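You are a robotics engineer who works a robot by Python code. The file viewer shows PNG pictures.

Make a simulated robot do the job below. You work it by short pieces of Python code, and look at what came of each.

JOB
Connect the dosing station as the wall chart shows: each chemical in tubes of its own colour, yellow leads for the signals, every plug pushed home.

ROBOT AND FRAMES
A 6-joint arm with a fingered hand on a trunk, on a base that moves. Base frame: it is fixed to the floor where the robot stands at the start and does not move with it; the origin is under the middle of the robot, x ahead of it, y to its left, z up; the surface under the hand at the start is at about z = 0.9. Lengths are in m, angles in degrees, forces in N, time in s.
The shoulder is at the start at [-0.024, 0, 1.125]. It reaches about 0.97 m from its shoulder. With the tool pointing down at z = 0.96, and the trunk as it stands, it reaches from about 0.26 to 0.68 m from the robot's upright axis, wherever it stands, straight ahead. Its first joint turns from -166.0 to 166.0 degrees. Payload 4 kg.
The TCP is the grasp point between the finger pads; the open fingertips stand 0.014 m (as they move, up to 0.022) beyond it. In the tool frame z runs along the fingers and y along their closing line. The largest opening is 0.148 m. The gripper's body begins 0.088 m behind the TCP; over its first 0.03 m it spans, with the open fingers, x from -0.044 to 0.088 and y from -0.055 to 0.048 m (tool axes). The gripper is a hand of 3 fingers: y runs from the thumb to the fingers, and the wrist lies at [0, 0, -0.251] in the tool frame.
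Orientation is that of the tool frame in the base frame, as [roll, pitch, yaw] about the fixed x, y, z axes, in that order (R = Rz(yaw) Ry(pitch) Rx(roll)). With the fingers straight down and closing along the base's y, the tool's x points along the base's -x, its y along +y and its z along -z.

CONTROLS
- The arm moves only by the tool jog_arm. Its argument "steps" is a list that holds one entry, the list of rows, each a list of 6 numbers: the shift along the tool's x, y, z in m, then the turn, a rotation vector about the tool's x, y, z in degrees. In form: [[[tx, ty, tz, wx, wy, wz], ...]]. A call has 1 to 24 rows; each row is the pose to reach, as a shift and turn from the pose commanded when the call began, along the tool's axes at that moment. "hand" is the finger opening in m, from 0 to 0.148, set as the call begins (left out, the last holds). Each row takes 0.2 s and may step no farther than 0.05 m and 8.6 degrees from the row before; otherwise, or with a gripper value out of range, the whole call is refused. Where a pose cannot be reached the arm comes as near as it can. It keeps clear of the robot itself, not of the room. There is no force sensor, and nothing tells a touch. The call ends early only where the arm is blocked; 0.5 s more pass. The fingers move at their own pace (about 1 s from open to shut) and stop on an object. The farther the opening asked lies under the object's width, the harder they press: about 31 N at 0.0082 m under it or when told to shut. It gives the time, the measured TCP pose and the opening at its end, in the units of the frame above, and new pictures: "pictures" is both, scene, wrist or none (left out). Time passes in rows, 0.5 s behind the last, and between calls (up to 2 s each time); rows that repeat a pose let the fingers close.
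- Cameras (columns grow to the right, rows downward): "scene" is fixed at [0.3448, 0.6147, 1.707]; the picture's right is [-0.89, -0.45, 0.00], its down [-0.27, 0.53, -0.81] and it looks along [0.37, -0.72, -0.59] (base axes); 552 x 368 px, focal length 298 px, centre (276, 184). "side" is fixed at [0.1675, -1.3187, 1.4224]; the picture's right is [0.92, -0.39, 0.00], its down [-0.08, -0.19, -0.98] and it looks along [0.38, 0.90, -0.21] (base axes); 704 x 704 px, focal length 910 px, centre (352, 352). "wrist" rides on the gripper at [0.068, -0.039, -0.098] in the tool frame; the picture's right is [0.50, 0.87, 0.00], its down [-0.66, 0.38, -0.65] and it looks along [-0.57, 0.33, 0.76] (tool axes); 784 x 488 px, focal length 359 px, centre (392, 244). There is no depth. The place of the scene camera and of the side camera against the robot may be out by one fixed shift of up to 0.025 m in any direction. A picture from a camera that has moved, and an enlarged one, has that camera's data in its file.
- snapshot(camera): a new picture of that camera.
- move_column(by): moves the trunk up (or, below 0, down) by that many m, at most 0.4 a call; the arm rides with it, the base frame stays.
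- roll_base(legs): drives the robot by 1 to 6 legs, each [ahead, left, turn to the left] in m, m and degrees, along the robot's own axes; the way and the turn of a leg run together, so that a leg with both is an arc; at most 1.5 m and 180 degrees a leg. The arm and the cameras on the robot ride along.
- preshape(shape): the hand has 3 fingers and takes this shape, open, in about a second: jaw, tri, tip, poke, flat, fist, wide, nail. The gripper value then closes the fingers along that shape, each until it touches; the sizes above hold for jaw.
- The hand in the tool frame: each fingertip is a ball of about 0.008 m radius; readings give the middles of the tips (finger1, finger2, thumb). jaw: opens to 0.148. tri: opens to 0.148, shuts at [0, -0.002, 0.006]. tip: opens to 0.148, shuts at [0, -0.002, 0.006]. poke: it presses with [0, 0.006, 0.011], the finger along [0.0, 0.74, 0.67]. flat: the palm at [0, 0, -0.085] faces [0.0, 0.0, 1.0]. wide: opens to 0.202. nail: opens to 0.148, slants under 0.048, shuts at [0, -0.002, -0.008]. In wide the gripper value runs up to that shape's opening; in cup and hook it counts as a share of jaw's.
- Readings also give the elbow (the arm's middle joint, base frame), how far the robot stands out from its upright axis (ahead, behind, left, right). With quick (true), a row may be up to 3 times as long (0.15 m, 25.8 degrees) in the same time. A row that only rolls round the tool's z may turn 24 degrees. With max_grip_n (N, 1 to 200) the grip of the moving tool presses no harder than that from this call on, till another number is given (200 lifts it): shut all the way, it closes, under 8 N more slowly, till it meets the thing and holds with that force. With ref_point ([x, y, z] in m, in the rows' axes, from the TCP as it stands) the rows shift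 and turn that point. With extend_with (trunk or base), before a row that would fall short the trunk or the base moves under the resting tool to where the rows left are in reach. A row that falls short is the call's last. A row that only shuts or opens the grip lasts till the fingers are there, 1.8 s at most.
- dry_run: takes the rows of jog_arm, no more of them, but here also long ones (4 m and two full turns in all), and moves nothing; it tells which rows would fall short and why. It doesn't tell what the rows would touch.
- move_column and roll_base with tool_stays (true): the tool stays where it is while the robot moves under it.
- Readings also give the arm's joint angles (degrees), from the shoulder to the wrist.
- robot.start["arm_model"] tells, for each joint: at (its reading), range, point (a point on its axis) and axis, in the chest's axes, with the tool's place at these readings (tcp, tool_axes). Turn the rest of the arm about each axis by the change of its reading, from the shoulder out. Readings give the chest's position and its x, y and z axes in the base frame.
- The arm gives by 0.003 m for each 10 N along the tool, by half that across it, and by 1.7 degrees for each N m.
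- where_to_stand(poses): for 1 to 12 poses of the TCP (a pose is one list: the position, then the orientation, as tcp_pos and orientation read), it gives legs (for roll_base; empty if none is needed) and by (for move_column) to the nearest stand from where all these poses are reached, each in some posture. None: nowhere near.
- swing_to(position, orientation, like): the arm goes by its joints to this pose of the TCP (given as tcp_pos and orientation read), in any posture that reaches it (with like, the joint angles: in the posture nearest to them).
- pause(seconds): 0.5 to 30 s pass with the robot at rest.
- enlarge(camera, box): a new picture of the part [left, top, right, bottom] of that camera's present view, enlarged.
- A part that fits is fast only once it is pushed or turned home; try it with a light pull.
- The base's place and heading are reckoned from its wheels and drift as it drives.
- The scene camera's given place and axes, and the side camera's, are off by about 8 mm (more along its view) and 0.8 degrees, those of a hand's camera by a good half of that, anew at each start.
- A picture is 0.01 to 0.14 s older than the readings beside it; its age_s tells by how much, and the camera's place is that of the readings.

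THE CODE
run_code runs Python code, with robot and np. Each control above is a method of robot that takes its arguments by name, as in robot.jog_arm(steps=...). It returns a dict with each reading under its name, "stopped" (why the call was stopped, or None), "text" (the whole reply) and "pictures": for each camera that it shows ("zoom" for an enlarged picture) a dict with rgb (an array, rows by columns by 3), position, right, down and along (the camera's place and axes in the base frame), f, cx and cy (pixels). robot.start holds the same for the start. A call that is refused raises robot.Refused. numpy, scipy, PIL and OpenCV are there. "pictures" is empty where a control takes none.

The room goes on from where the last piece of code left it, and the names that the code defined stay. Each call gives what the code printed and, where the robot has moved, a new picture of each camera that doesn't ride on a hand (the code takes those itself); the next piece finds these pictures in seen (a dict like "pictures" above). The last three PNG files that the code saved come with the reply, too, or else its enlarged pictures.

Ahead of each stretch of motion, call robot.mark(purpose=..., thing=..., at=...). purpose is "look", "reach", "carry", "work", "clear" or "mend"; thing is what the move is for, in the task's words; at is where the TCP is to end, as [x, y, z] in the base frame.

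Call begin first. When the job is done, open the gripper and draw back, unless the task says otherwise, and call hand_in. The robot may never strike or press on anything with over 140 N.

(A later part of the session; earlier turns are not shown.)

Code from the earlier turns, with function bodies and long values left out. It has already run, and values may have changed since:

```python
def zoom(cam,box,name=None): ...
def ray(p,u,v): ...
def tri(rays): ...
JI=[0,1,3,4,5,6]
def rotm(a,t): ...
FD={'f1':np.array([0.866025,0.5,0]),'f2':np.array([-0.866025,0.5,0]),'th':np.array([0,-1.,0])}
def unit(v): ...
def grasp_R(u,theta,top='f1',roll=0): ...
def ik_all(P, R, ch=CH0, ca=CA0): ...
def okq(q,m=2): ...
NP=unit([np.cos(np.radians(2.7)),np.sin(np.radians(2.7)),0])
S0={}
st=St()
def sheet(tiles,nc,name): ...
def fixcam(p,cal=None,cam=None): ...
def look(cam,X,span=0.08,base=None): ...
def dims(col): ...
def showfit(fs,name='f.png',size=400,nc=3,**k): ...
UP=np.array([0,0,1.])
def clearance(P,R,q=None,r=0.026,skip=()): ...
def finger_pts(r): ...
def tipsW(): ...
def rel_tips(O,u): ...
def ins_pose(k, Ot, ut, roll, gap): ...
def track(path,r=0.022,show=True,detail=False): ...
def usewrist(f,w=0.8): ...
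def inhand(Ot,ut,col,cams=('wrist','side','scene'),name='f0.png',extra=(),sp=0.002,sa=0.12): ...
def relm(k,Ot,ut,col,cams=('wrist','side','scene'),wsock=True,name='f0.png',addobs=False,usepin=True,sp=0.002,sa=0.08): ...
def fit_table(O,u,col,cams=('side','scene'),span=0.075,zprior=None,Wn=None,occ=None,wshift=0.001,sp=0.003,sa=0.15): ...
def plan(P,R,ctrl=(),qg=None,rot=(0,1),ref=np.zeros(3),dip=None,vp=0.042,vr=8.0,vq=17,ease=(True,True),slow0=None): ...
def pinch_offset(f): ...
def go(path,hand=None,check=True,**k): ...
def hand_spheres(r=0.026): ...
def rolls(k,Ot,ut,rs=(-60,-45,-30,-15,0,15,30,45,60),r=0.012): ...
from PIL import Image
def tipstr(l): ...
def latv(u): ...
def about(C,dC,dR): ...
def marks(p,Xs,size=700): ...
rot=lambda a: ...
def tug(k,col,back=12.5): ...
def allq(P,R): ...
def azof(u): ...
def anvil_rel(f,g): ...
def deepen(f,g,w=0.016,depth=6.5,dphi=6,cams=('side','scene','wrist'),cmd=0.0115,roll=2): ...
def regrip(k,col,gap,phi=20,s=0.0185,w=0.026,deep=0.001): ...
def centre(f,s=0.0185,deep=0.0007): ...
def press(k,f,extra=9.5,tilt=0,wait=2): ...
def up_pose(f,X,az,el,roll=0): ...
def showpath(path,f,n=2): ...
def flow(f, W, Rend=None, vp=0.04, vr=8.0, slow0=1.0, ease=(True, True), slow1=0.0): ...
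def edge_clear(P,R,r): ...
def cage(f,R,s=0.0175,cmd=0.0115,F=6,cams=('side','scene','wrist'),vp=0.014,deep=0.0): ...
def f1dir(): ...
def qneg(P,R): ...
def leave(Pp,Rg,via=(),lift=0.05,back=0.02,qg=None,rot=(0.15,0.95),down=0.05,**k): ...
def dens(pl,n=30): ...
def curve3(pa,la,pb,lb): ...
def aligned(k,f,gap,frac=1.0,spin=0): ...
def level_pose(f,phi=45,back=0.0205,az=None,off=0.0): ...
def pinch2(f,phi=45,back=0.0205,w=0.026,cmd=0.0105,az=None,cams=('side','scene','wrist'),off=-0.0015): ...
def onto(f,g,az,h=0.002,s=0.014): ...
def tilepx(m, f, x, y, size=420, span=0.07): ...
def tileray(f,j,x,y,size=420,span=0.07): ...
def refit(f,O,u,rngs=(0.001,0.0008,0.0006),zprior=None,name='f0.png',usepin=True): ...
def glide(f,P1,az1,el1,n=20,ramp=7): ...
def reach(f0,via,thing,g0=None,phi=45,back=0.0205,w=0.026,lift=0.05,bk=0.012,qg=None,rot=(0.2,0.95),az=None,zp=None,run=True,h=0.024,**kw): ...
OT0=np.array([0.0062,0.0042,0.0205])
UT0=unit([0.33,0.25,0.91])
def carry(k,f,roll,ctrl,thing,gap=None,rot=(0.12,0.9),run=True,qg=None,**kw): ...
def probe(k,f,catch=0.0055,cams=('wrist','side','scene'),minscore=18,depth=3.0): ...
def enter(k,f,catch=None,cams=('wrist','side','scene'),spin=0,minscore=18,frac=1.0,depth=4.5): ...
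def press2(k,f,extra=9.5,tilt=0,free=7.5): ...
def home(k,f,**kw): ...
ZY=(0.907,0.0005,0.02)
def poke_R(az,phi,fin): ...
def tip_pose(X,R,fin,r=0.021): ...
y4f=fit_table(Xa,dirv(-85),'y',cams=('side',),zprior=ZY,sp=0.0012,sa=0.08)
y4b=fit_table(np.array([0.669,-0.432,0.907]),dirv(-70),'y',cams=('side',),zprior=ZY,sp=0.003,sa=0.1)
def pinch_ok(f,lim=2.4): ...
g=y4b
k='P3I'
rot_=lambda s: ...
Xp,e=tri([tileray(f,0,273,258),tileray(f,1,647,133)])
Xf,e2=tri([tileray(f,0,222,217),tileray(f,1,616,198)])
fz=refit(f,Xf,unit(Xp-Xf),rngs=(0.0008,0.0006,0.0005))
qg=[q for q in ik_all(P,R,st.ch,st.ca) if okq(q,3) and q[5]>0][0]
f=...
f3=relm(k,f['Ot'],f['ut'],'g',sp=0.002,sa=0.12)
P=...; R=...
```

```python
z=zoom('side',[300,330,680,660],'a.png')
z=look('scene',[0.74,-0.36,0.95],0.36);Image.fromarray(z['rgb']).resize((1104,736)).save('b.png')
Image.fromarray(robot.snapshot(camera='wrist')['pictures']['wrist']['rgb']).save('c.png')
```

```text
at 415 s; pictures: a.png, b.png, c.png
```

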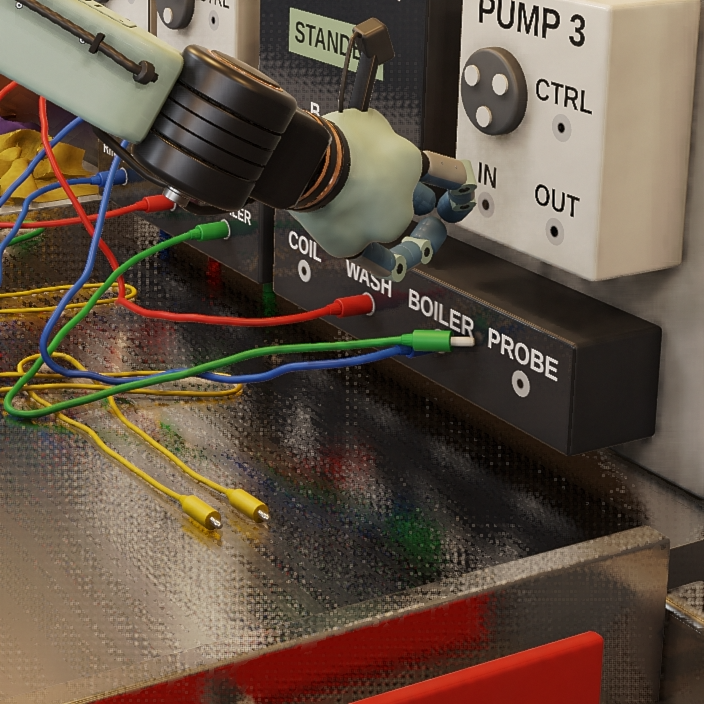

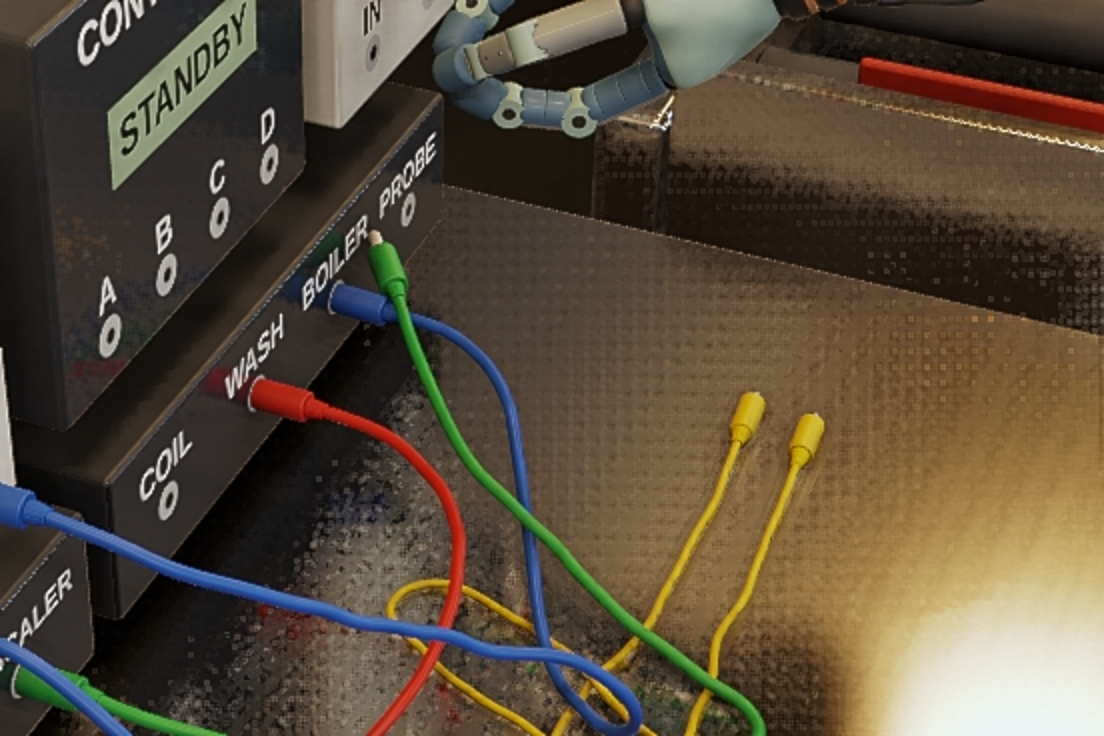

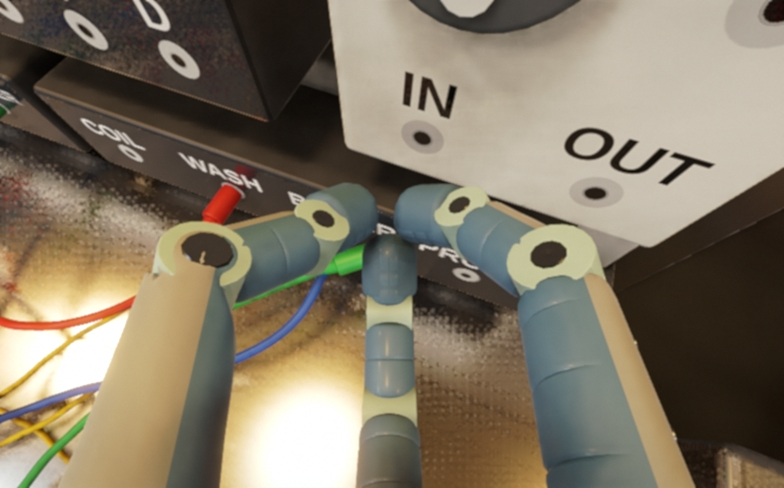

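```python
za=look('side',[0.81,-0.36,0.97],0.16);zb=look('scene',[0.81,-0.36,0.97],0.16)
sheet([marks(za,[],700),marks(zb,[],700)],2,'a.png')
pa=fixcam(dict(zoom('side',[300,330,680,660]),cam='side'));pb=look('scene',[0.74,-0.36,0.95],0.36)
Xp,e=tri([ray(pa,472,342),ray(pb,375/2,234/2)]);Xr,e2=tri([ray(pa,412,341),ray(pb,395/2,287/2)]);print(Xp,Xr,e,e2)
u=unit(Xp-Xr);fg=fit_table(Xp-0.016*u,u,'g',sp=0.002,sa=0.1);showfit([fg],'f0.png',450,2)
curve3(pb,[(x/2,y/2) for x,y in [(400,318),(440,326),(480,356),(508,400),(520,460),(528,540),(540,630)]],pa,[(425,349),(385,353),(345,362),(300,366),(262,375),(230,381),(190,378),(150,376),(110,381),(70,378),(48,366)])
curve3(pb,[(x/2,y/2) for x,y in [(402,305),(418,360),(440,420),(475,472),(525,515),(580,575),(640,630),(705,680)]],pa,[(405,341),(360,343),(310,346),(265,352),(220,365),(170,379),(120,389),(70,403),(30,414),(8,408)])
```

```text
[ 0.8532 -0.3871  0.9794] [ 0.8253 -0.355   0.9737] [np.float64(0.0002432959634954581), np.float64(0.00024329596349528)] [np.float64(0.000938474816824663), np.float64(0.0009384748168244547)]
 fit [ 0.8439 -0.3754  0.977 ] [ 0.6464 -0.7509  0.1354] az -49.3 el 7.8 [('side', 56, 0.12), ('scene', 53, 0.08)] shift mm [-0.01  0.02 -0.   -0.06]
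  score 107
(200.0, 159.0) [[0.819, -0.347, 0.963]]
(220.0, 163.0) [[0.798, -0.348, 0.964]]
(240.0, 178.0) [[0.772, -0.339, 0.959]]
(254.0, 200.0) [[0.748, -0.321, 0.953]]
(260.0, 230.0) [[0.73, -0.296, 0.94]]
(264.0, 270.0) [[0.708, -0.258, 0.927]]
(270.0, 315.0) [[0.682, -0.213, 0.917]]
(201.0, 152.5) [[0.818, -0.347, 0.971]]
(209.0, 180.0) [[0.795, -0.319, 0.963]]
(220.0, 210.0) [[0.77, -0.29, 0.954]]
(237.5, 236.0) [[0.742, -0.271, 0.945]]
(262.5, 257.5) [[0.712, -0.262, 0.937]]
(290.0, 287.5) [[0.677, -0.246, 0.926]]
(320.0, 315.0) [[0.641, -0.232, 0.918]]
(352.5, 340.0) [[0.606, -0.223, 0.909]]
at 415 s; pictures: a.png, f0.png
```

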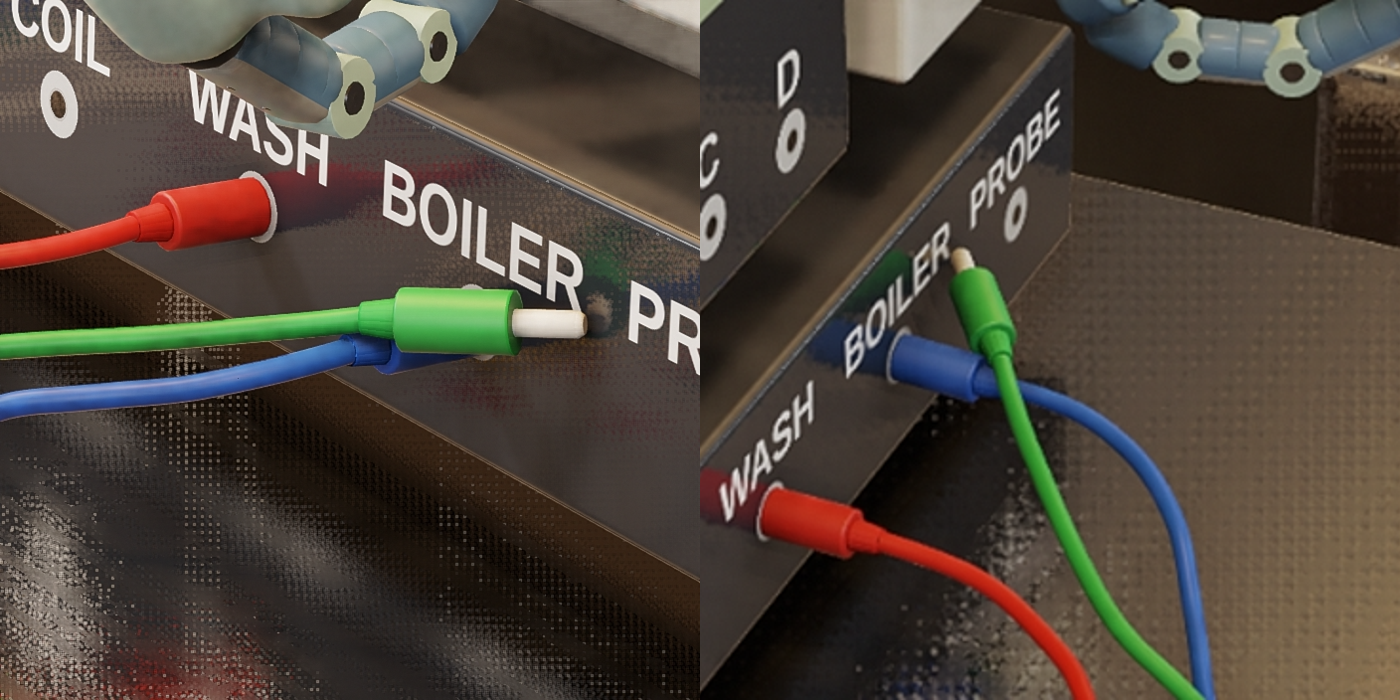

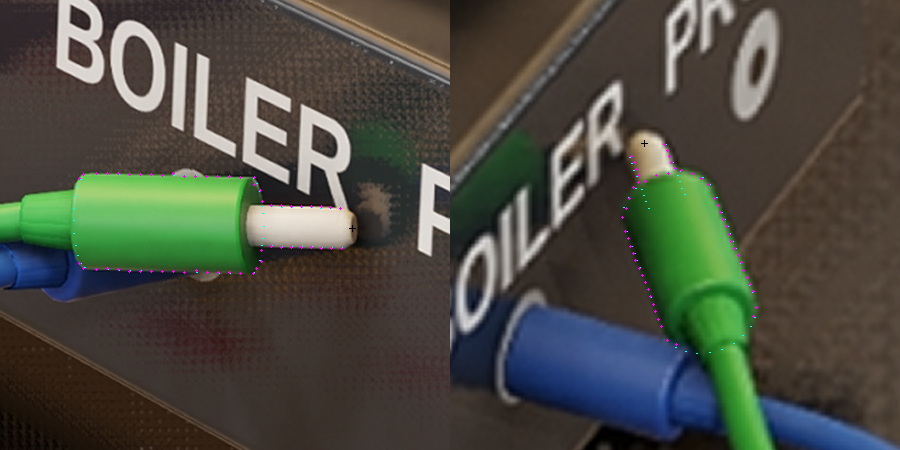

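```python
BLUE=dens([[0.819,-0.347,0.964],[0.798,-0.348,0.964],[0.772,-0.339,0.959],[0.748,-0.321,0.953],[0.73,-0.296,0.94],[0.708,-0.258,0.927],[0.682,-0.213,0.917]],8)
RED=dens([[0.815,-0.258,0.965],[0.78,-0.253,0.964],[0.745,-0.235,0.962],[0.719,-0.21,0.96],[0.696,-0.137,0.95]],8)
def fine_spheres(r):
    out=[];fp=finger_pts(r)
    for f_,d in FD.items():
        X=[d*a+[0,0,z] for a,z in fp]
        for (A,B,ra,rb) in ((X[0],X[1],0.012,0.0112),(X[1],X[2],0.0112,0.010),(X[2],X[3],0.010,0.0085)):
            for s in np.linspace(0,1,6): out.append((f_,A+(B-A)*s,ra+(rb-ra)*s))
    return out+[(n,c,rad) for n,c,rad in hand_spheres(r) if n in('flange','neck','wrist','cam','camarm') or 'lobe' in n]+[('palm',np.array([0,0,-0.12]),0.036)]
def tight(P,R,r):
    sp=fine_spheres(r);X=P+np.array([c for _,c,_ in sp])@R.T;rad=np.array([x[2] for x in sp]);nm=[x[0] for x in sp];res={}
    def put(k_,d): i=int(np.argmin(d));res[k_]=(round(float(d[i])*1e3,1),nm[i])
    put('panel',(S0['BOILER']-X)@NP-rad);put('table',X[:,2]-0.9005-rad)
    d=X-S0['BOILER'];a=np.clip(-d@NP,0,0.026);put('plug',np.linalg.norm(d+a[:,None]*NP,axis=1)-0.0075-rad)
    put('blue',np.linalg.norm(X[:,None]-BLUE[None],axis=2).min(1)-0.0035-rad);put('red',np.linalg.norm(X[:,None]-RED[None],axis=2).min(1)-0.003-rad)
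    return res
res=[]
for ro in range(-150,61,10):
  for phi in (20,30,40,50):
    for s in (0.014,0.017,0.020):
      for off in (0,0.003,0.006):
        R=grasp_R(fg['u'],90-phi,'f1',ro);t=unit(R@FD['f1']-fg['u']*((R@FD['f1'])@fg['u']))
        P=fg['O']-s*fg['u']-off*t-R@(-0.5*0.0145*FD['f1']+np.array([0,0,0.0055]))
        if s-1.5*0.0145*np.sin(np.radians(phi))<0.003: continue
        c=tight(P,R,0.018);res.append((min(c['panel'][0],c['plug'][0],c['table'][0],c['blue'][0]+4),ro,phi,s,off,c))
res.sort(key=lambda x:-x[0])
for x in res[:14]: print(x)
print()
for x in [x for x in res if x[2]<=30 and x[4]>=0.003][:8]: print(x)
```

```text
(5.2, 50, 40, 0.017, 0, {'panel': (5.7, 'th'), 'table': (32.1, 'f2'), 'plug': (5.2, 'th'), 'blue': (3.1, 'f2'), 'red': (56.9, 'th')})
(4.4, 60, 40, 0.017, 0, {'panel': (7.5, 'th'), 'table': (25.3, 'f2'), 'plug': (4.4, 'f2'), 'blue': (3.8, 'f2'), 'red': (62.8, 'th')})
(4.1, 50, 40, 0.02, 0, {'panel': (7.5, 'th'), 'table': (31.7, 'f2'), 'plug': (4.1, 'th'), 'blue': (2.5, 'f2'), 'red': (55.2, 'th')})
(4.1, 50, 50, 0.02, 0, {'panel': (7.8, 'th'), 'table': (37.5, 'f2'), 'plug': (4.1, 'f2'), 'blue': (4.7, 'f2'), 'red': (64.0, 'th')})
(3.4, 60, 40, 0.017, 0.003, {'panel': (5.3, 'th'), 'table': (23.8, 'f2'), 'plug': (3.4, 'f2'), 'blue': (2.2, 'f2'), 'red': (60.4, 'th')})
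(3.0, 50, 40, 0.017, 0.003, {'panel': (3.7, 'th'), 'table': (30.2, 'f2'), 'plug': (3.0, 'th'), 'blue': (1.3, 'f2'), 'red': (54.5, 'th')})
(2.9, 40, 40, 0.017, 0, {'panel': (4.2, 'th'), 'table': (39.7, 'f2'), 'plug': (2.9, 'th'), 'blue': (3.0, 'f2'), 'red': (50.9, 'th')})
(2.9, 60, 40, 0.02, 0, {'panel': (9.3, 'th'), 'table': (24.9, 'f2'), 'plug': (2.9, 'f2'), 'blue': (3.2, 'f2'), 'red': (61.1, 'th')})
(2.8, 60, 50, 0.02, 0, {'panel': (9.6, 'th'), 'table': (29.5, 'f2'), 'plug': (2.8, 'f2'), 'blue': (5.7, 'f2'), 'red': (69.8, 'th')})
(2.7, 60, 40, 0.017, 0.006, {'panel': (3.1, 'th'), 'table': (22.3, 'f2'), 'plug': (2.7, 'f2'), 'blue': (0.4, 'f2'), 'red': (58.1, 'th')})
(2.0, 50, 40, 0.02, 0.003, {'panel': (5.5, 'th'), 'table': (29.8, 'f2'), 'plug': (2.0, 'th'), 'blue': (0.6, 'f2'), 'red': (52.7, 'th')})
(2.0, 50, 50, 0.02, 0.003, {'panel': (5.8, 'th'), 'table': (35.6, 'f2'), 'plug': (2.0, 'th'), 'blue': (4.5, 'f2'), 'red': (61.6, 'th')})
(1.9, 40, 40, 0.02, 0, {'panel': (6.0, 'th'), 'table': (39.3, 'f2'), 'plug': (1.9, 'th'), 'blue': (2.4, 'f2'), 'red': (49.0, 'th')})
(1.9, 40, 50, 0.02, 0, {'panel': (6.2, 'th'), 'table': (46.1, 'f2'), 'plug': (1.9, 'th'), 'blue': (4.1, 'f2'), 'red': (57.8, 'th')})

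(-0.7999999999999998, 40, 30, 0.014, 0.003, {'panel': (0.4, 'th'), 'table': (30.9, 'f2'), 'plug': (1.5, 'th'), 'blue': (-4.8, 'f2'), 'red': (42.2, 'th')})
(-1.5, 30, 30, 0.014, 0.003, {'panel': (-0.5, 'th'), 'table': (37.8, 'f2'), 'plug': (-1.5, 'th'), 'blue': (-3.3, 'f2'), 'red': (36.5, 'th')})
(-1.5, 40, 30, 0.017, 0.003, {'panel': (2.2, 'th'), 'table': (30.5, 'f2'), 'plug': (0.5, 'th'), 'blue': (-5.5, 'f2'), 'red': (40.4, 'th')})
(-1.5999999999999996, 50, 30, 0.014, 0.003, {'panel': (1.7, 'th'), 'table': (24.7, 'f2'), 'plug': (4.2, 'th'), 'blue': (-5.6, 'f2'), 'red': (47.3, 'thlobe')})
(-1.7000000000000002, 60, 30, 0.014, 0.003, {'panel': (3.2, 'th'), 'table': (19.5, 'f2'), 'plug': (4.6, 'f2'), 'blue': (-5.7, 'f2'), 'red': (51.2, 'thlobe')})
(-2.0999999999999996, 40, 30, 0.02, 0.003, {'panel': (4.0, 'th'), 'table': (30.1, 'f2'), 'plug': (-0.5, 'th'), 'blue': (-6.1, 'f2'), 'red': (38.6, 'th')})
(-2.1, 30, 30, 0.017, 0.003, {'panel': (1.3, 'th'), 'table': (37.4, 'f2'), 'plug': (-2.1, 'th'), 'blue': (-3.9, 'f2'), 'red': (34.5, 'th')})
(-2.3, 50, 30, 0.017, 0.003, {'panel': (3.5, 'th'), 'table': (24.3, 'f2'), 'plug': (3.0, 'th'), 'blue': (-6.3, 'f2'), 'red': (46.3, 'thlobe')})
at 415 s; pictures: none, as the robot has not moved
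```

```python
def tilt_pose(f,phi,ro,s,off,r=0.0145):
    R=grasp_R(f['u'],90-phi,'f1',ro);t=unit(R@FD['f1']-f['u']*((R@FD['f1'])@f['u']))
    return f['O']-s*f['u']-off*t-R@(-0.5*r*FD['f1']+np.array([0,0,0.0055])),R,t
Pc,Rc,tdir=tilt_pose(fg,38,52,0.0185,0.004);print(allq(Pc,Rc),tight(Pc,Rc,0.0145),tight(Pc+0.003*tdir,Rc,0.0205))
Pp=Pc+0.026*tdir;st.target=None
path=plan(Pp,Rc,ctrl=[st.P-0.03*NP-0.01*UP,Pp+0.03*tdir-0.015*NP],qg=qneg(Pp,Rc),rot=(0.0,0.9));qs,bad,worst=track(path)
print([min((v[0],k_) for k_,v in tight(P_,R_,0.021).items()) for P_,R_ in path]);print([np.round(q[JI]).tolist() for q in qs])
```

```text
[[16, 50, 85, 5, -37, 113]] {'panel': (5.8, 'th'), 'table': (27.8, 'f2'), 'plug': (1.8, 'th'), 'blue': (-0.9, 'f2'), 'red': (52.7, 'th')} {'panel': (5.1, 'th'), 'table': (28.1, 'f2'), 'plug': (4.9, 'th'), 'blue': (0.9, 'f2'), 'red': (54.4, 'th')}
 rows 12 q end [ 17.  47.  89.   2. -37. 115.] min|J6| 0 bad [] clear {'panel': (0.0189, 'thtip', 11), 'headP3I': (0.0294, 'f1dip', 0), 'plugBOILER': (0.0142, 'f2tip', 11), 'tubeBOILER': (0.0039, 'f2pip', 11)}
[(28.3, 'panel'), (32.1, 'panel'), (37.4, 'panel'), (42.8, 'panel'), (47.6, 'panel'), (48.1, 'panel'), (46.9, 'panel'), (42.8, 'panel'), (34.7, 'blue'), (24.4, 'blue'), (19.2, 'blue'), (11.8, 'blue')]
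[[33.0, 48.0, 62.0, 81.0, 50.0, 14.0], [32.0, 45.0, 64.0, 75.0, 45.0, 21.0], [30.0, 43.0, 66.0, 66.0, 39.0, 31.0], [28.0, 40.0, 69.0, 56.0, 32.0, 43.0], [25.0, 38.0, 72.0, 45.0, 24.0, 56.0], [22.0, 37.0, 77.0, 34.0, 13.0, 70.0], [20.0, 37.0, 83.0, 33.0, 0.0, 75.0], [17.0, 38.0, 87.0, 32.0, -13.0, 79.0], [16.0, 41.0, 90.0, 20.0, -24.0, 95.0], [17.0, 43.0, 91.0, 8.0, -32.0, 108.0], [18.0, 45.0, 91.0, 2.0, -37.0, 115.0], [17.0, 47.0, 89.0, 2.0, -37.0, 115.0]]
at 415 s; pictures: none, as the robot has not moved
```

```python
robot.mark(purpose='mend',thing='green tube plug that slipped',at=list(map(float,Pc)))
go(path,hand=0.025,max_grip_n=15);print(tipstr(st.r))
fg=fit_table(fg['O'],fg['u'],'g',cams=('side','scene','wrist'),sp=0.0012,sa=0.05);showfit([fg],'f0.png',420,3);print(rel_tips(fg['O'],fg['u']))
```

```text
t 417.4 tcp [ 0.813  -0.3768  0.9928] err mm [ 1.3 -1.1 -0.7] deg 0.38 w 0.025 q [ 17.1  47.1  88.5   2.9 -37.2 114.7]
f1 r 19.9 t  0.1 z  5.4 | f2 r 20.0 t  0.6 z  6.4 | th r 19.4 t  0.7 z  5.9
 fit [ 0.8438 -0.3756  0.9771] [ 0.6508 -0.7471  0.1353] az -48.9 el 7.8 [('side', 36, 0.1), ('scene', 33, 0.12), ('wrist', 38, 0.04)] shift mm [-0.06  0.07  0.15 -0.12 -0.64 -0.96]
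  score 101
[[-0.6, -34.0, 25.7], [-18.5, -25.0, -2.8], [-17.7, -5.0, 25.0]]
at 417 s; pictures: scene, side, f0.png
```

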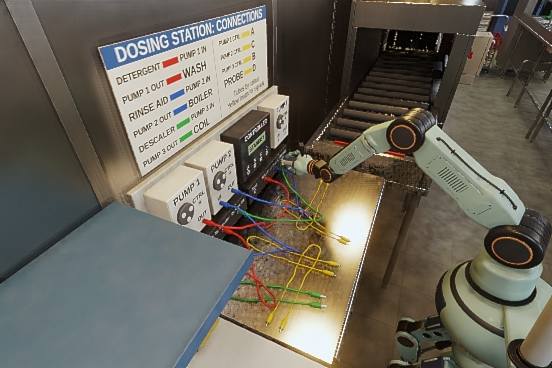

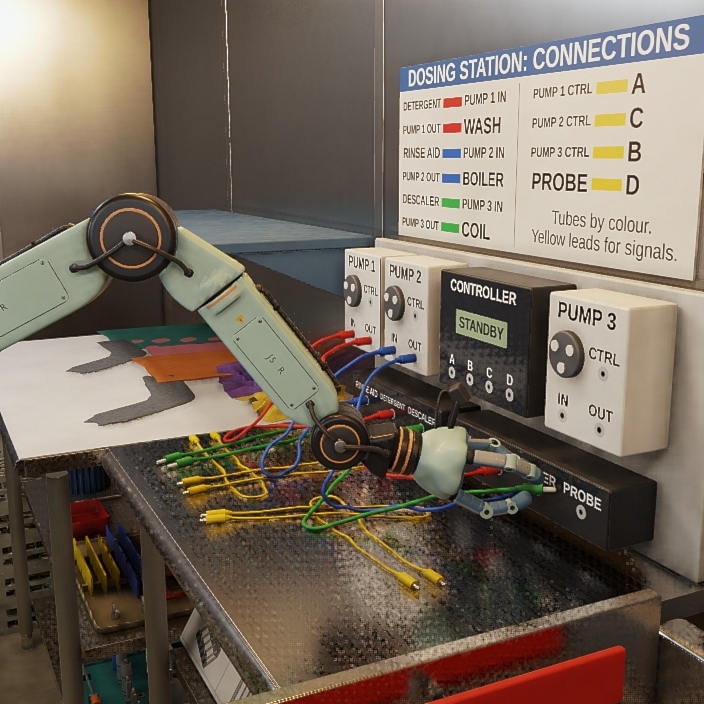

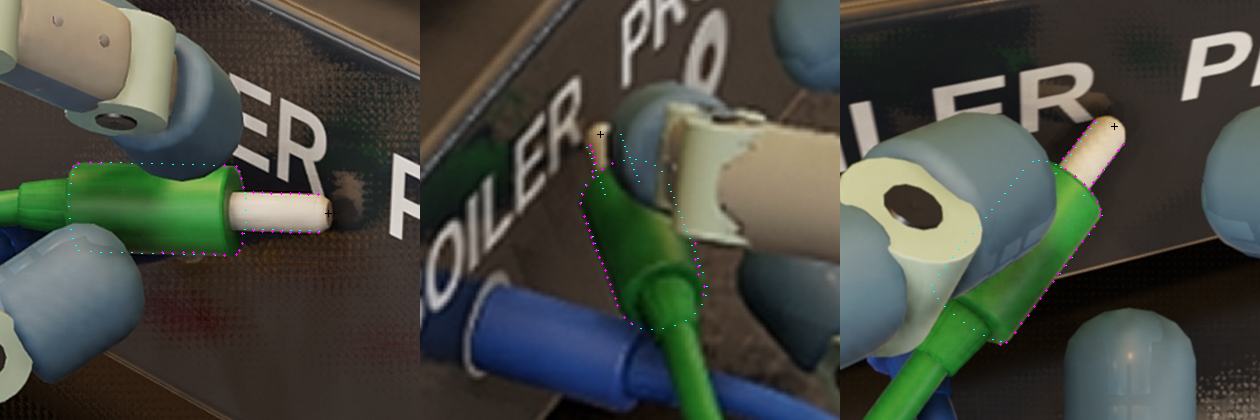

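```python
usewrist(fg,0.6)
Pc,Rc,tdir=tilt_pose(fg,38,52,0.0185,0.0045)
go(plan(Pc+0.002*tdir,Rc,vp=0.012,ease=(False,True)))
T=tipsW();d=fg['O']-0.0185*fg['u']-0.0065*tdir-(T[1]+T[2])/2;d-=fg['u']*(d@fg['u'])*0.6;print(rel_tips(fg['O'],fg['u']),np.round(d*1e3,1),tipstr(st.r))
d=np.clip(d,-0.003,0.003)
go([(st.P+a*d,st.R) for a in (0.5,1,1,1)],hand=0.0115,max_grip_n=6);print(tipstr(st.r))
f=inhand(st.R.T@(fg['O']-st.P),st.R.T@fg['u'],'g',sp=0.0015,sa=0.08);print(pinch_offset(f))
```

```text
t 418.7 tcp [ 0.8275 -0.3635  0.9777] err mm [-0.1  1.3 -1. ] deg 0.42 w 0.025 q [ 15.8  49.9  85.3   3.4 -36.9 114.2]
[[-3.0, -14.1, 10.8], [-20.9, -5.3, -17.7], [-20.6, 14.6, 10.2]] [ 1.  -0.4 -0.1] f1 r 19.9 t  0.1 z  5.4 | f2 r 20.0 t  0.6 z  6.4 | th r 19.4 t  0.7 z  5.9
 t 420.0 tcp [ 0.8263 -0.3642  0.9776] err mm [-2.2 -0.3  0. ] deg 0.08 w 0.0152 q [ 15.9  49.9  85.4   3.3 -36.9 114.2]
f1 r 13.4 t  0.2 z  5.4 | f2 r 14.4 t  0.5 z  6.7 | th r 14.9 t  0.0 z  5.1
 fit [ 0.8422 -0.375   0.9758] [ 0.7059 -0.7069  0.0449] az -45.0 el 2.6 [('wrist', 27, 0.03), ('side', 27, 0.08), ('scene', 12, 0.3)] shift mm [ 0.03 -0.13 -0.41  0.24  0.05  0.34]
 in hand [0.005  0.0034 0.0184] [0.4413 0.2941 0.8478] phi 32.0 tips [[-7.1, -10.3, 8.1], [-16.7, -3.5, -13.0], [-18.8, 11.4, 7.2]] score 64
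(np.float64(-4.916889642657481), np.float64(-17.775216743748594))
at 420 s; pictures: scene, side, f0.png
```

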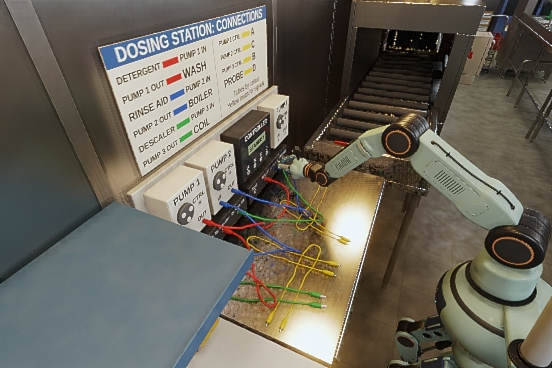

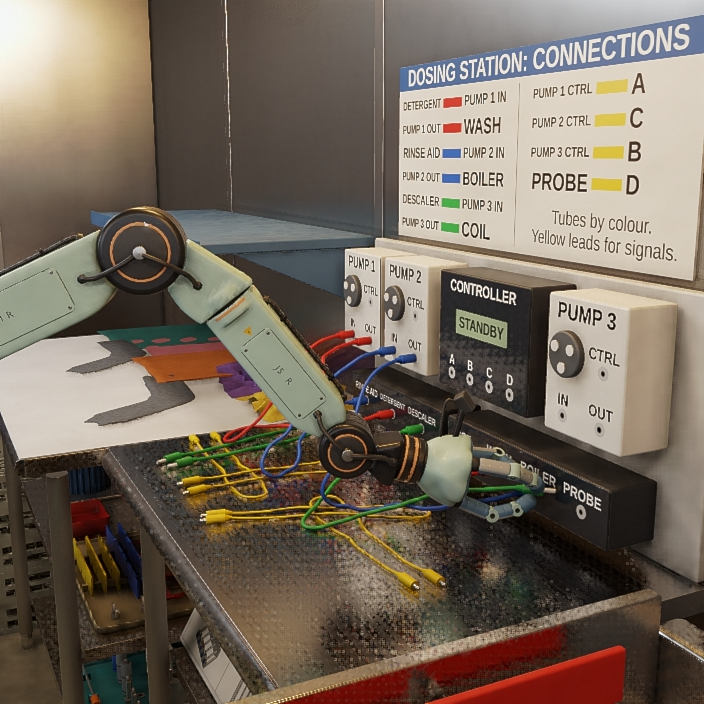

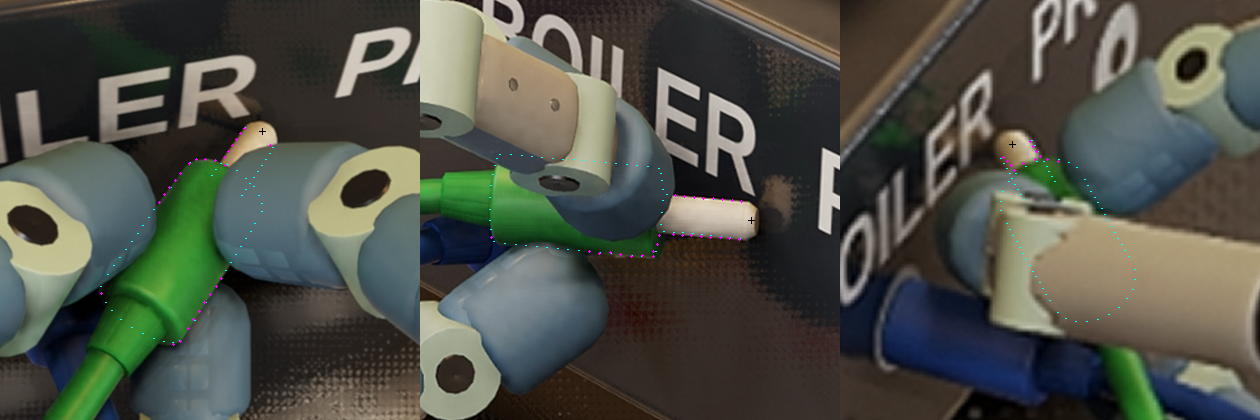

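```python
def onto2(f,g,az,h=0.003,s=0.014):
    back=-pinch_offset(f)[1]*1e-3;R=up_pose(f,[0,0,0],az,0)[1]
    C=g['O']-s*unit([g['u'][0],g['u'][1],0]);C[2]=0.9005+2*dims(g['col'])['Rb']+dims(f['col'])['Rb']+h
    return C-R@(f['Ot']-back*f['ut']),R
g=fit_table(y4f['O'],y4f['u'],'y',cams=('side',),zprior=ZY,sp=0.0015,sa=0.06);y4b=fit_table(y4b['O'],y4b['u'],'y',cams=('side',),zprior=ZY,sp=0.0015,sa=0.06)
P,R=onto2(f,g,azof(g['u'])+6,s=0.012);qg=qneg(P,R)
path=plan(P,R,ctrl=[st.P+np.array([-0.025,-0.045,0.004]),np.array([0.73,-0.45,1.0]),P+0.035*UP],qg=qg,rot=(0.15,0.92),slow0=1.0,vp=0.038);qs,bad,worst=track(path,r=0.014)
print([min((v[0],k_) for k_,v in tight(P_,R_,0.0145).items()) for P_,R_ in path]);assert not bad
robot.mark(purpose='mend',thing='green tube plug: rest it on a yellow plug for a better grip',at=list(map(float,P)))
go(path);print(tipstr(st.r),np.round(tipsW()[:,2],4))
f=inhand(f['Ot'],f['ut'],'g',cams=('side','wrist','scene'),name='f1.png',sp=0.0012,sa=0.07);print(pinch_offset(f),anvil_rel(f,g))
```

```text
fit [ 0.6279 -0.4293  0.9069] [ 0.1077 -0.9942  0.0051] az -83.8 el 0.3 [('side', 42, 0.05)] shift mm [-0.   -0.01]
  score 30
 fit [ 0.6607 -0.4329  0.907 ] [ 0.1227 -0.9924  0.0076] az -83.0 el 0.4 [('side', 56, 0.05)] shift mm [ 0. -0.]
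  score 46
 rows 12 q end [  8.  44.  94.  94. -52.  15.] min|J6| 37 bad [] clear {'table': (0.0093, 'thtip', 11), 'panel': (0.0125, 'thtip', 0), 'plugBOILER': (0.0055, 'thtip', 0), 'tubeBOILER': (-0.0055, 'f2pip', 0)}
[(5.8, 'plug'), (16.2, 'plug'), (26.0, 'blue'), (34.0, 'blue'), (38.4, 'blue'), (40.6, 'table'), (40.5, 'table'), (39.2, 'table'), (36.0, 'table'), (28.8, 'table'), (20.3, 'table'), (9.5, 'table')]
 t 422.7 tcp [ 0.6271 -0.417   0.9285] err mm [ 0.7 -0.6 -0. ] deg 0.21 w 0.0146 q [  8.4  44.3  93.9  94.7 -51.9  14.8]
f1 r 11.7 t  0.3 z  4.8 | f2 r 13.9 t  0.1 z  6.4 | th r 14.9 t  0.0 z  5.1 [0.9359 0.9198 0.9188]
 fit [ 0.6317 -0.4364  0.9239] [ 0.2253 -0.9631 -0.1474] az -76.8 el -8.5 [('side', 29, 0.16), ('wrist', 8, 0.02), ('scene', 0, None)] shift mm [-0.15  0.01 -0.   -0.03  0.    0.  ]
 in hand [0.0058 0.0034 0.0194] [0.3443 0.206  0.916 ] phi 23.7 tips [[-11.3, 0.2, 10.4], [-17.3, -12.5, -6.7], [-18.8, 12.4, -7.9]] score 35
(np.float64(-7.324370047312048), np.float64(-18.08453246439048)) [-10.3   0.9   5.6   7. ]
at 423 s; pictures: scene, side, f1.png
```

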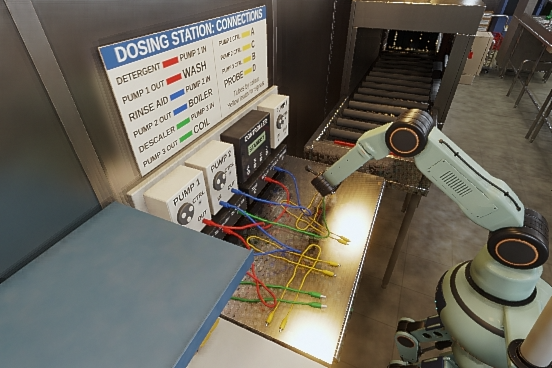

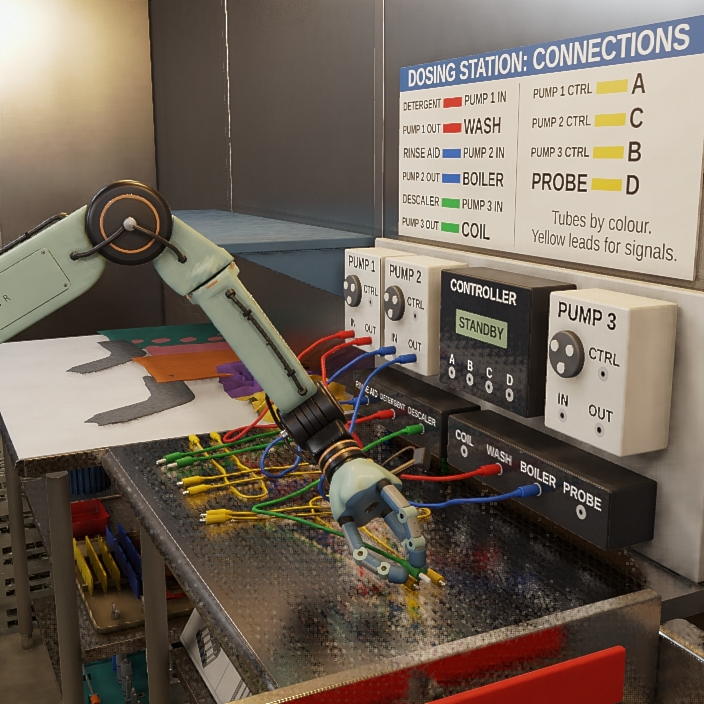

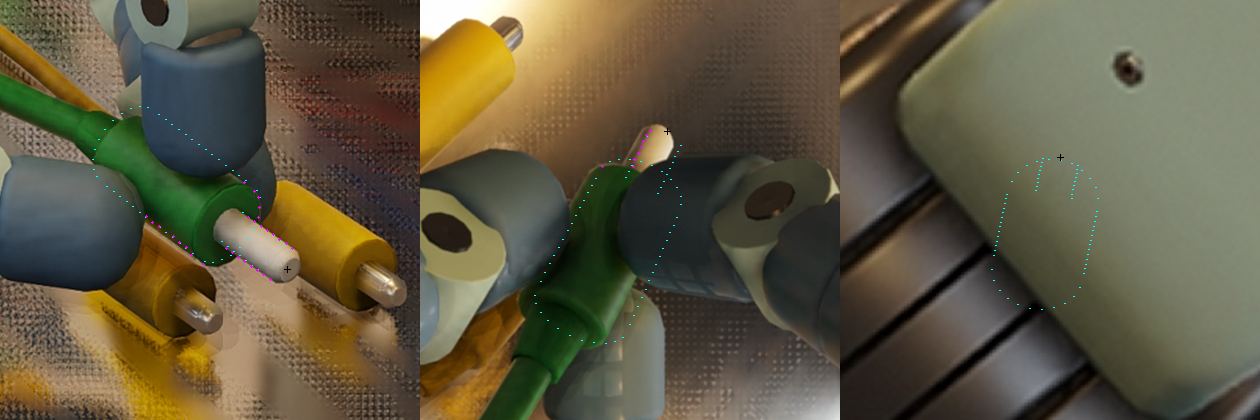

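```python
import time, inspect
f2_=inhand(f['Ot'],f['ut'],'g' if f['col']=='g' else f['col'],cams=('side','scene','wrist'))
print(pinch_offset(f2_),anvil_rel(f2_,g), st.r['width'])
print(OT0,UT0)
```

```text
 fit [ 0.6316 -0.4354  0.9232] [ 0.1586 -0.9771 -0.1416] az -80.8 el -8.1 [('side', 30, 0.15), ('scene', 0, None), ('wrist', 11, 0.05)] shift mm [-0.03  0.02 -0.    0.    0.   -0.01]
 in hand [0.005  0.0027 0.0189] [0.3106 0.2654 0.9127] phi 24.1 tips [[-10.4, -0.6, 11.3], [-15.6, -13.8, -5.7], [-18.8, 10.9, -7.2]] score 44
(np.float64(-6.36474876818393), np.float64(-17.200955718687556)) [-10.5   2.2   4.7   3. ] 0.0146
[0.0062 0.0042 0.0205] [0.3301 0.2501 0.9102]
at 425 s; pictures: f0.png
```

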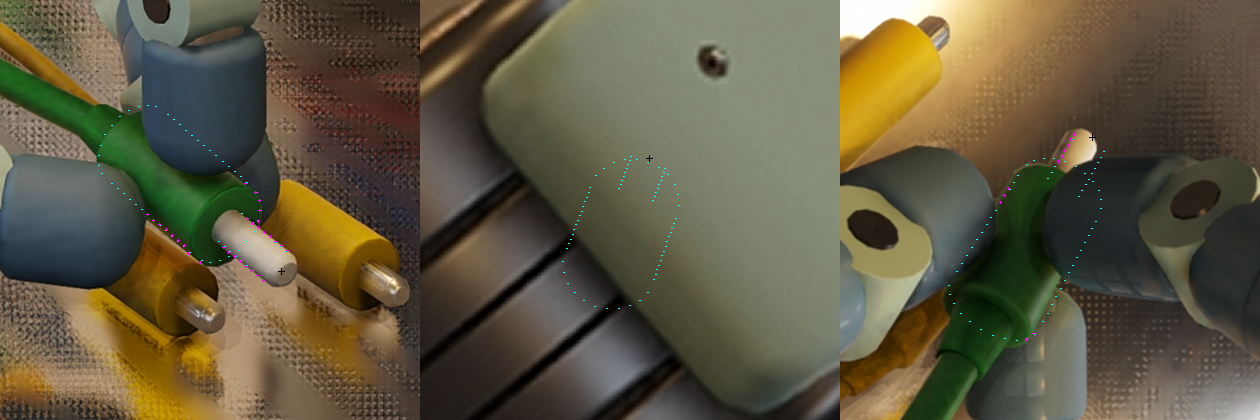

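```python
f=f2_
rolls('P3I',f['Ot'],f['ut'],rs=(-50,-40,-35,-30,-25,-20,-10,0,15,30,45))
def variant(f,dphi):
    C=(tipsW()[1]+tipsW()[2])/2;lt=latv(unit([f['u'][0],f['u'][1],0]));P,R=about(C,np.zeros(3),rotm(lt,-np.radians(dphi)))
    return R.T@(f['O']-P),R.T@f['u']
Ot_,ut_=variant(f,8);print(Ot_,ut_,np.degrees(np.arccos(ut_[2])))
rolls('P3I',Ot_,ut_,rs=(-40,-30,-20,-10,0,15,30))
z=zoom('side',[230,230,704,704],'a.png')
z=zoom('scene',[130,20,430,260],'b.png')
```

```text
now [  8.4  44.3  93.9  94.7 -51.9  14.8]
-50 [ 32  54  57  96  53 -11] {'panel': (-0.0003, 'f1tip'), 'headP3I': (0.0123, 'f1dip')}
-40 [ 32  52  60  94  49 -19] {'panel': (-0.0003, 'f1tip'), 'headP3I': (0.0073, 'f1dip')}
-35 [ 31  51  61  94  46 -24] {'panel': (-0.0003, 'f1tip'), 'headP3I': (0.0051, 'f1dip')}
-30 [ 31  50  62  93  44 -28] {'panel': (-0.0003, 'f1tip'), 'headP3I': (0.0032, 'f1dip')}
-25 [ 30  48  64  93  41 -33] {'panel': (-0.0003, 'f1tip'), 'headP3I': (0.0016, 'f1dip')}
-20 [ 29  47  65  94  39 -38] {'panel': (-0.0003, 'f1tip'), 'headP3I': (0.0003, 'f1dip')}
-10 [ 28  45  68  96  34 -49] {'panel': (-0.0003, 'f1tip'), 'headP3I': (-0.0009, 'f1dip')}
0 [ 27  44  71 101  29 -63] {'panel': (-0.0003, 'f1tip'), 'headP3I': (-0.0003, 'f1dip')}
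15 [ 24  42  75 116  22 -90] {'panel': (-0.0003, 'f1tip'), 'headP3I': (0.0038, 'f1dip')}
30 [ 22  41  79 -38 -20  52] {'panel': (-0.0003, 'f1tip'), 'headP3I': (0.0106, 'f1dip')}
45 [ 20  41  82 -14 -24  16] {'panel': (-0.0003, 'f1tip'), 'headP3I': (0.0188, 'f1dip')}
[0.0034 0.0016 0.0206] [0.2022 0.1917 0.9604] 16.178612151575273
now [  8.4  44.3  93.9  94.7 -51.9  14.8]
-40 [ 31  50  68 111  47 -38] {'panel': (0.0022, 'f1tip'), 'headP3I': (0.008, 'f1dip')}
-30 [ 30  48  70 112  44 -48] {'panel': (0.0022, 'f1tip'), 'headP3I': (0.0046, 'f1dip')}
-20 [ 29  47  72 114  41 -60] {'panel': (0.0022, 'f1tip'), 'headP3I': (0.0026, 'f1dip')}
-10 [ 28  46  74 -63 -38 108] {'panel': (0.0022, 'f1tip'), 'headP3I': (0.0021, 'f1dip')}
0 [ 27  45  76 -59 -35  94] {'panel': (0.0022, 'f1tip'), 'headP3I': (0.003, 'f1dip')}
15 [ 25  43  78 -49 -32  71] {'panel': (0.0022, 'f1tip'), 'headP3I': (0.0069, 'f1dip')}
30 [ 24  43  81 -37 -32  46] {'panel': (0.0022, 'f1tip'), 'headP3I': (0.0134, 'f1dip')}
at 428 s; pictures: a.png, b.png
```

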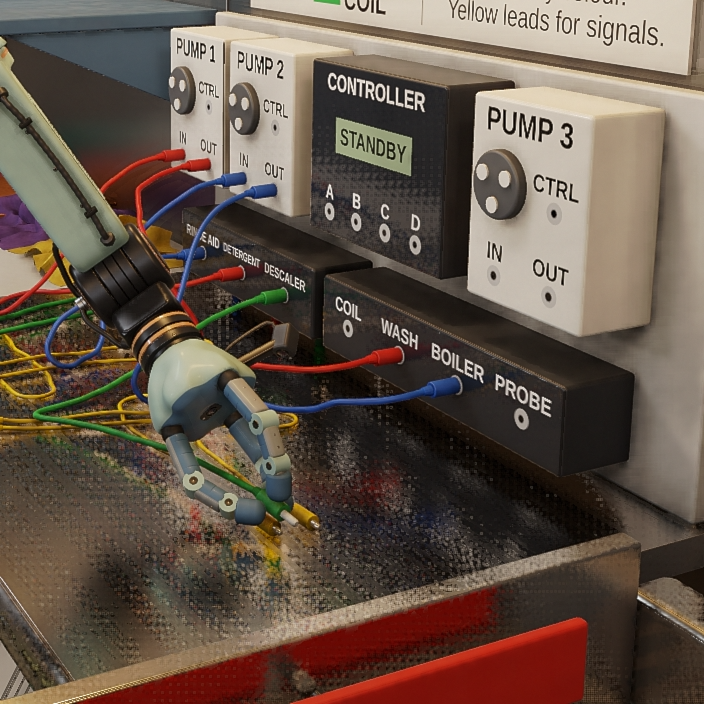

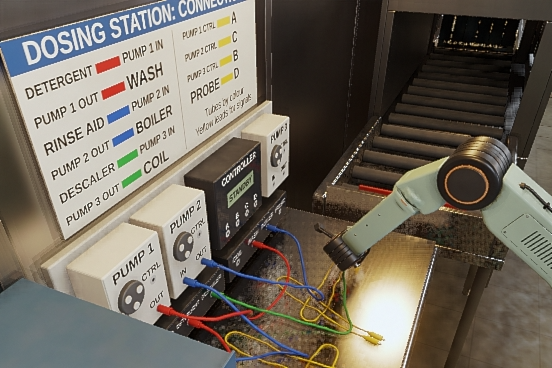

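```python
robot.mark(purpose='reach',thing='green tube plug (straighten the grip)',at=list(map(float,st.P)))
f=deepen(f,g,depth=7.8,dphi=8,roll=0,cams=('side','wrist'))
```

```text
f1 r 13.7 t -0.7 z  4.9 | f2 r 15.6 t -0.1 z  6.4 | th r 16.4 t -0.3 z  5.5 0.0159 429.0
f1 r 12.4 t -0.2 z  5.0 | f2 r 14.0 t  0.1 z  4.8 | th r 15.2 t  0.3 z  4.9 0.015 429.9 [0.9329 0.916  0.9142]
 fit [ 0.6287 -0.4372  0.9216] [ 0.1568 -0.9874 -0.0224] az -81.0 el -1.3 [('side', 33, 0.16), ('wrist', 8, 0.02)] shift mm [0. 0. 0. 0.]
 in hand [0.0057 0.0046 0.0214] [0.2958 0.2595 0.9193] phi 23.2 tips [[-13.2, 1.0, 11.0], [-20.0, -12.9, -6.0], [-21.9, 12.3, -7.8]] score 41
(np.float64(-6.908404602453118), np.float64(-20.94035936535713)) anvil rel [-12.9  -1.    1.1   2.8]
at 430 s; pictures: scene, side, f1.png
```

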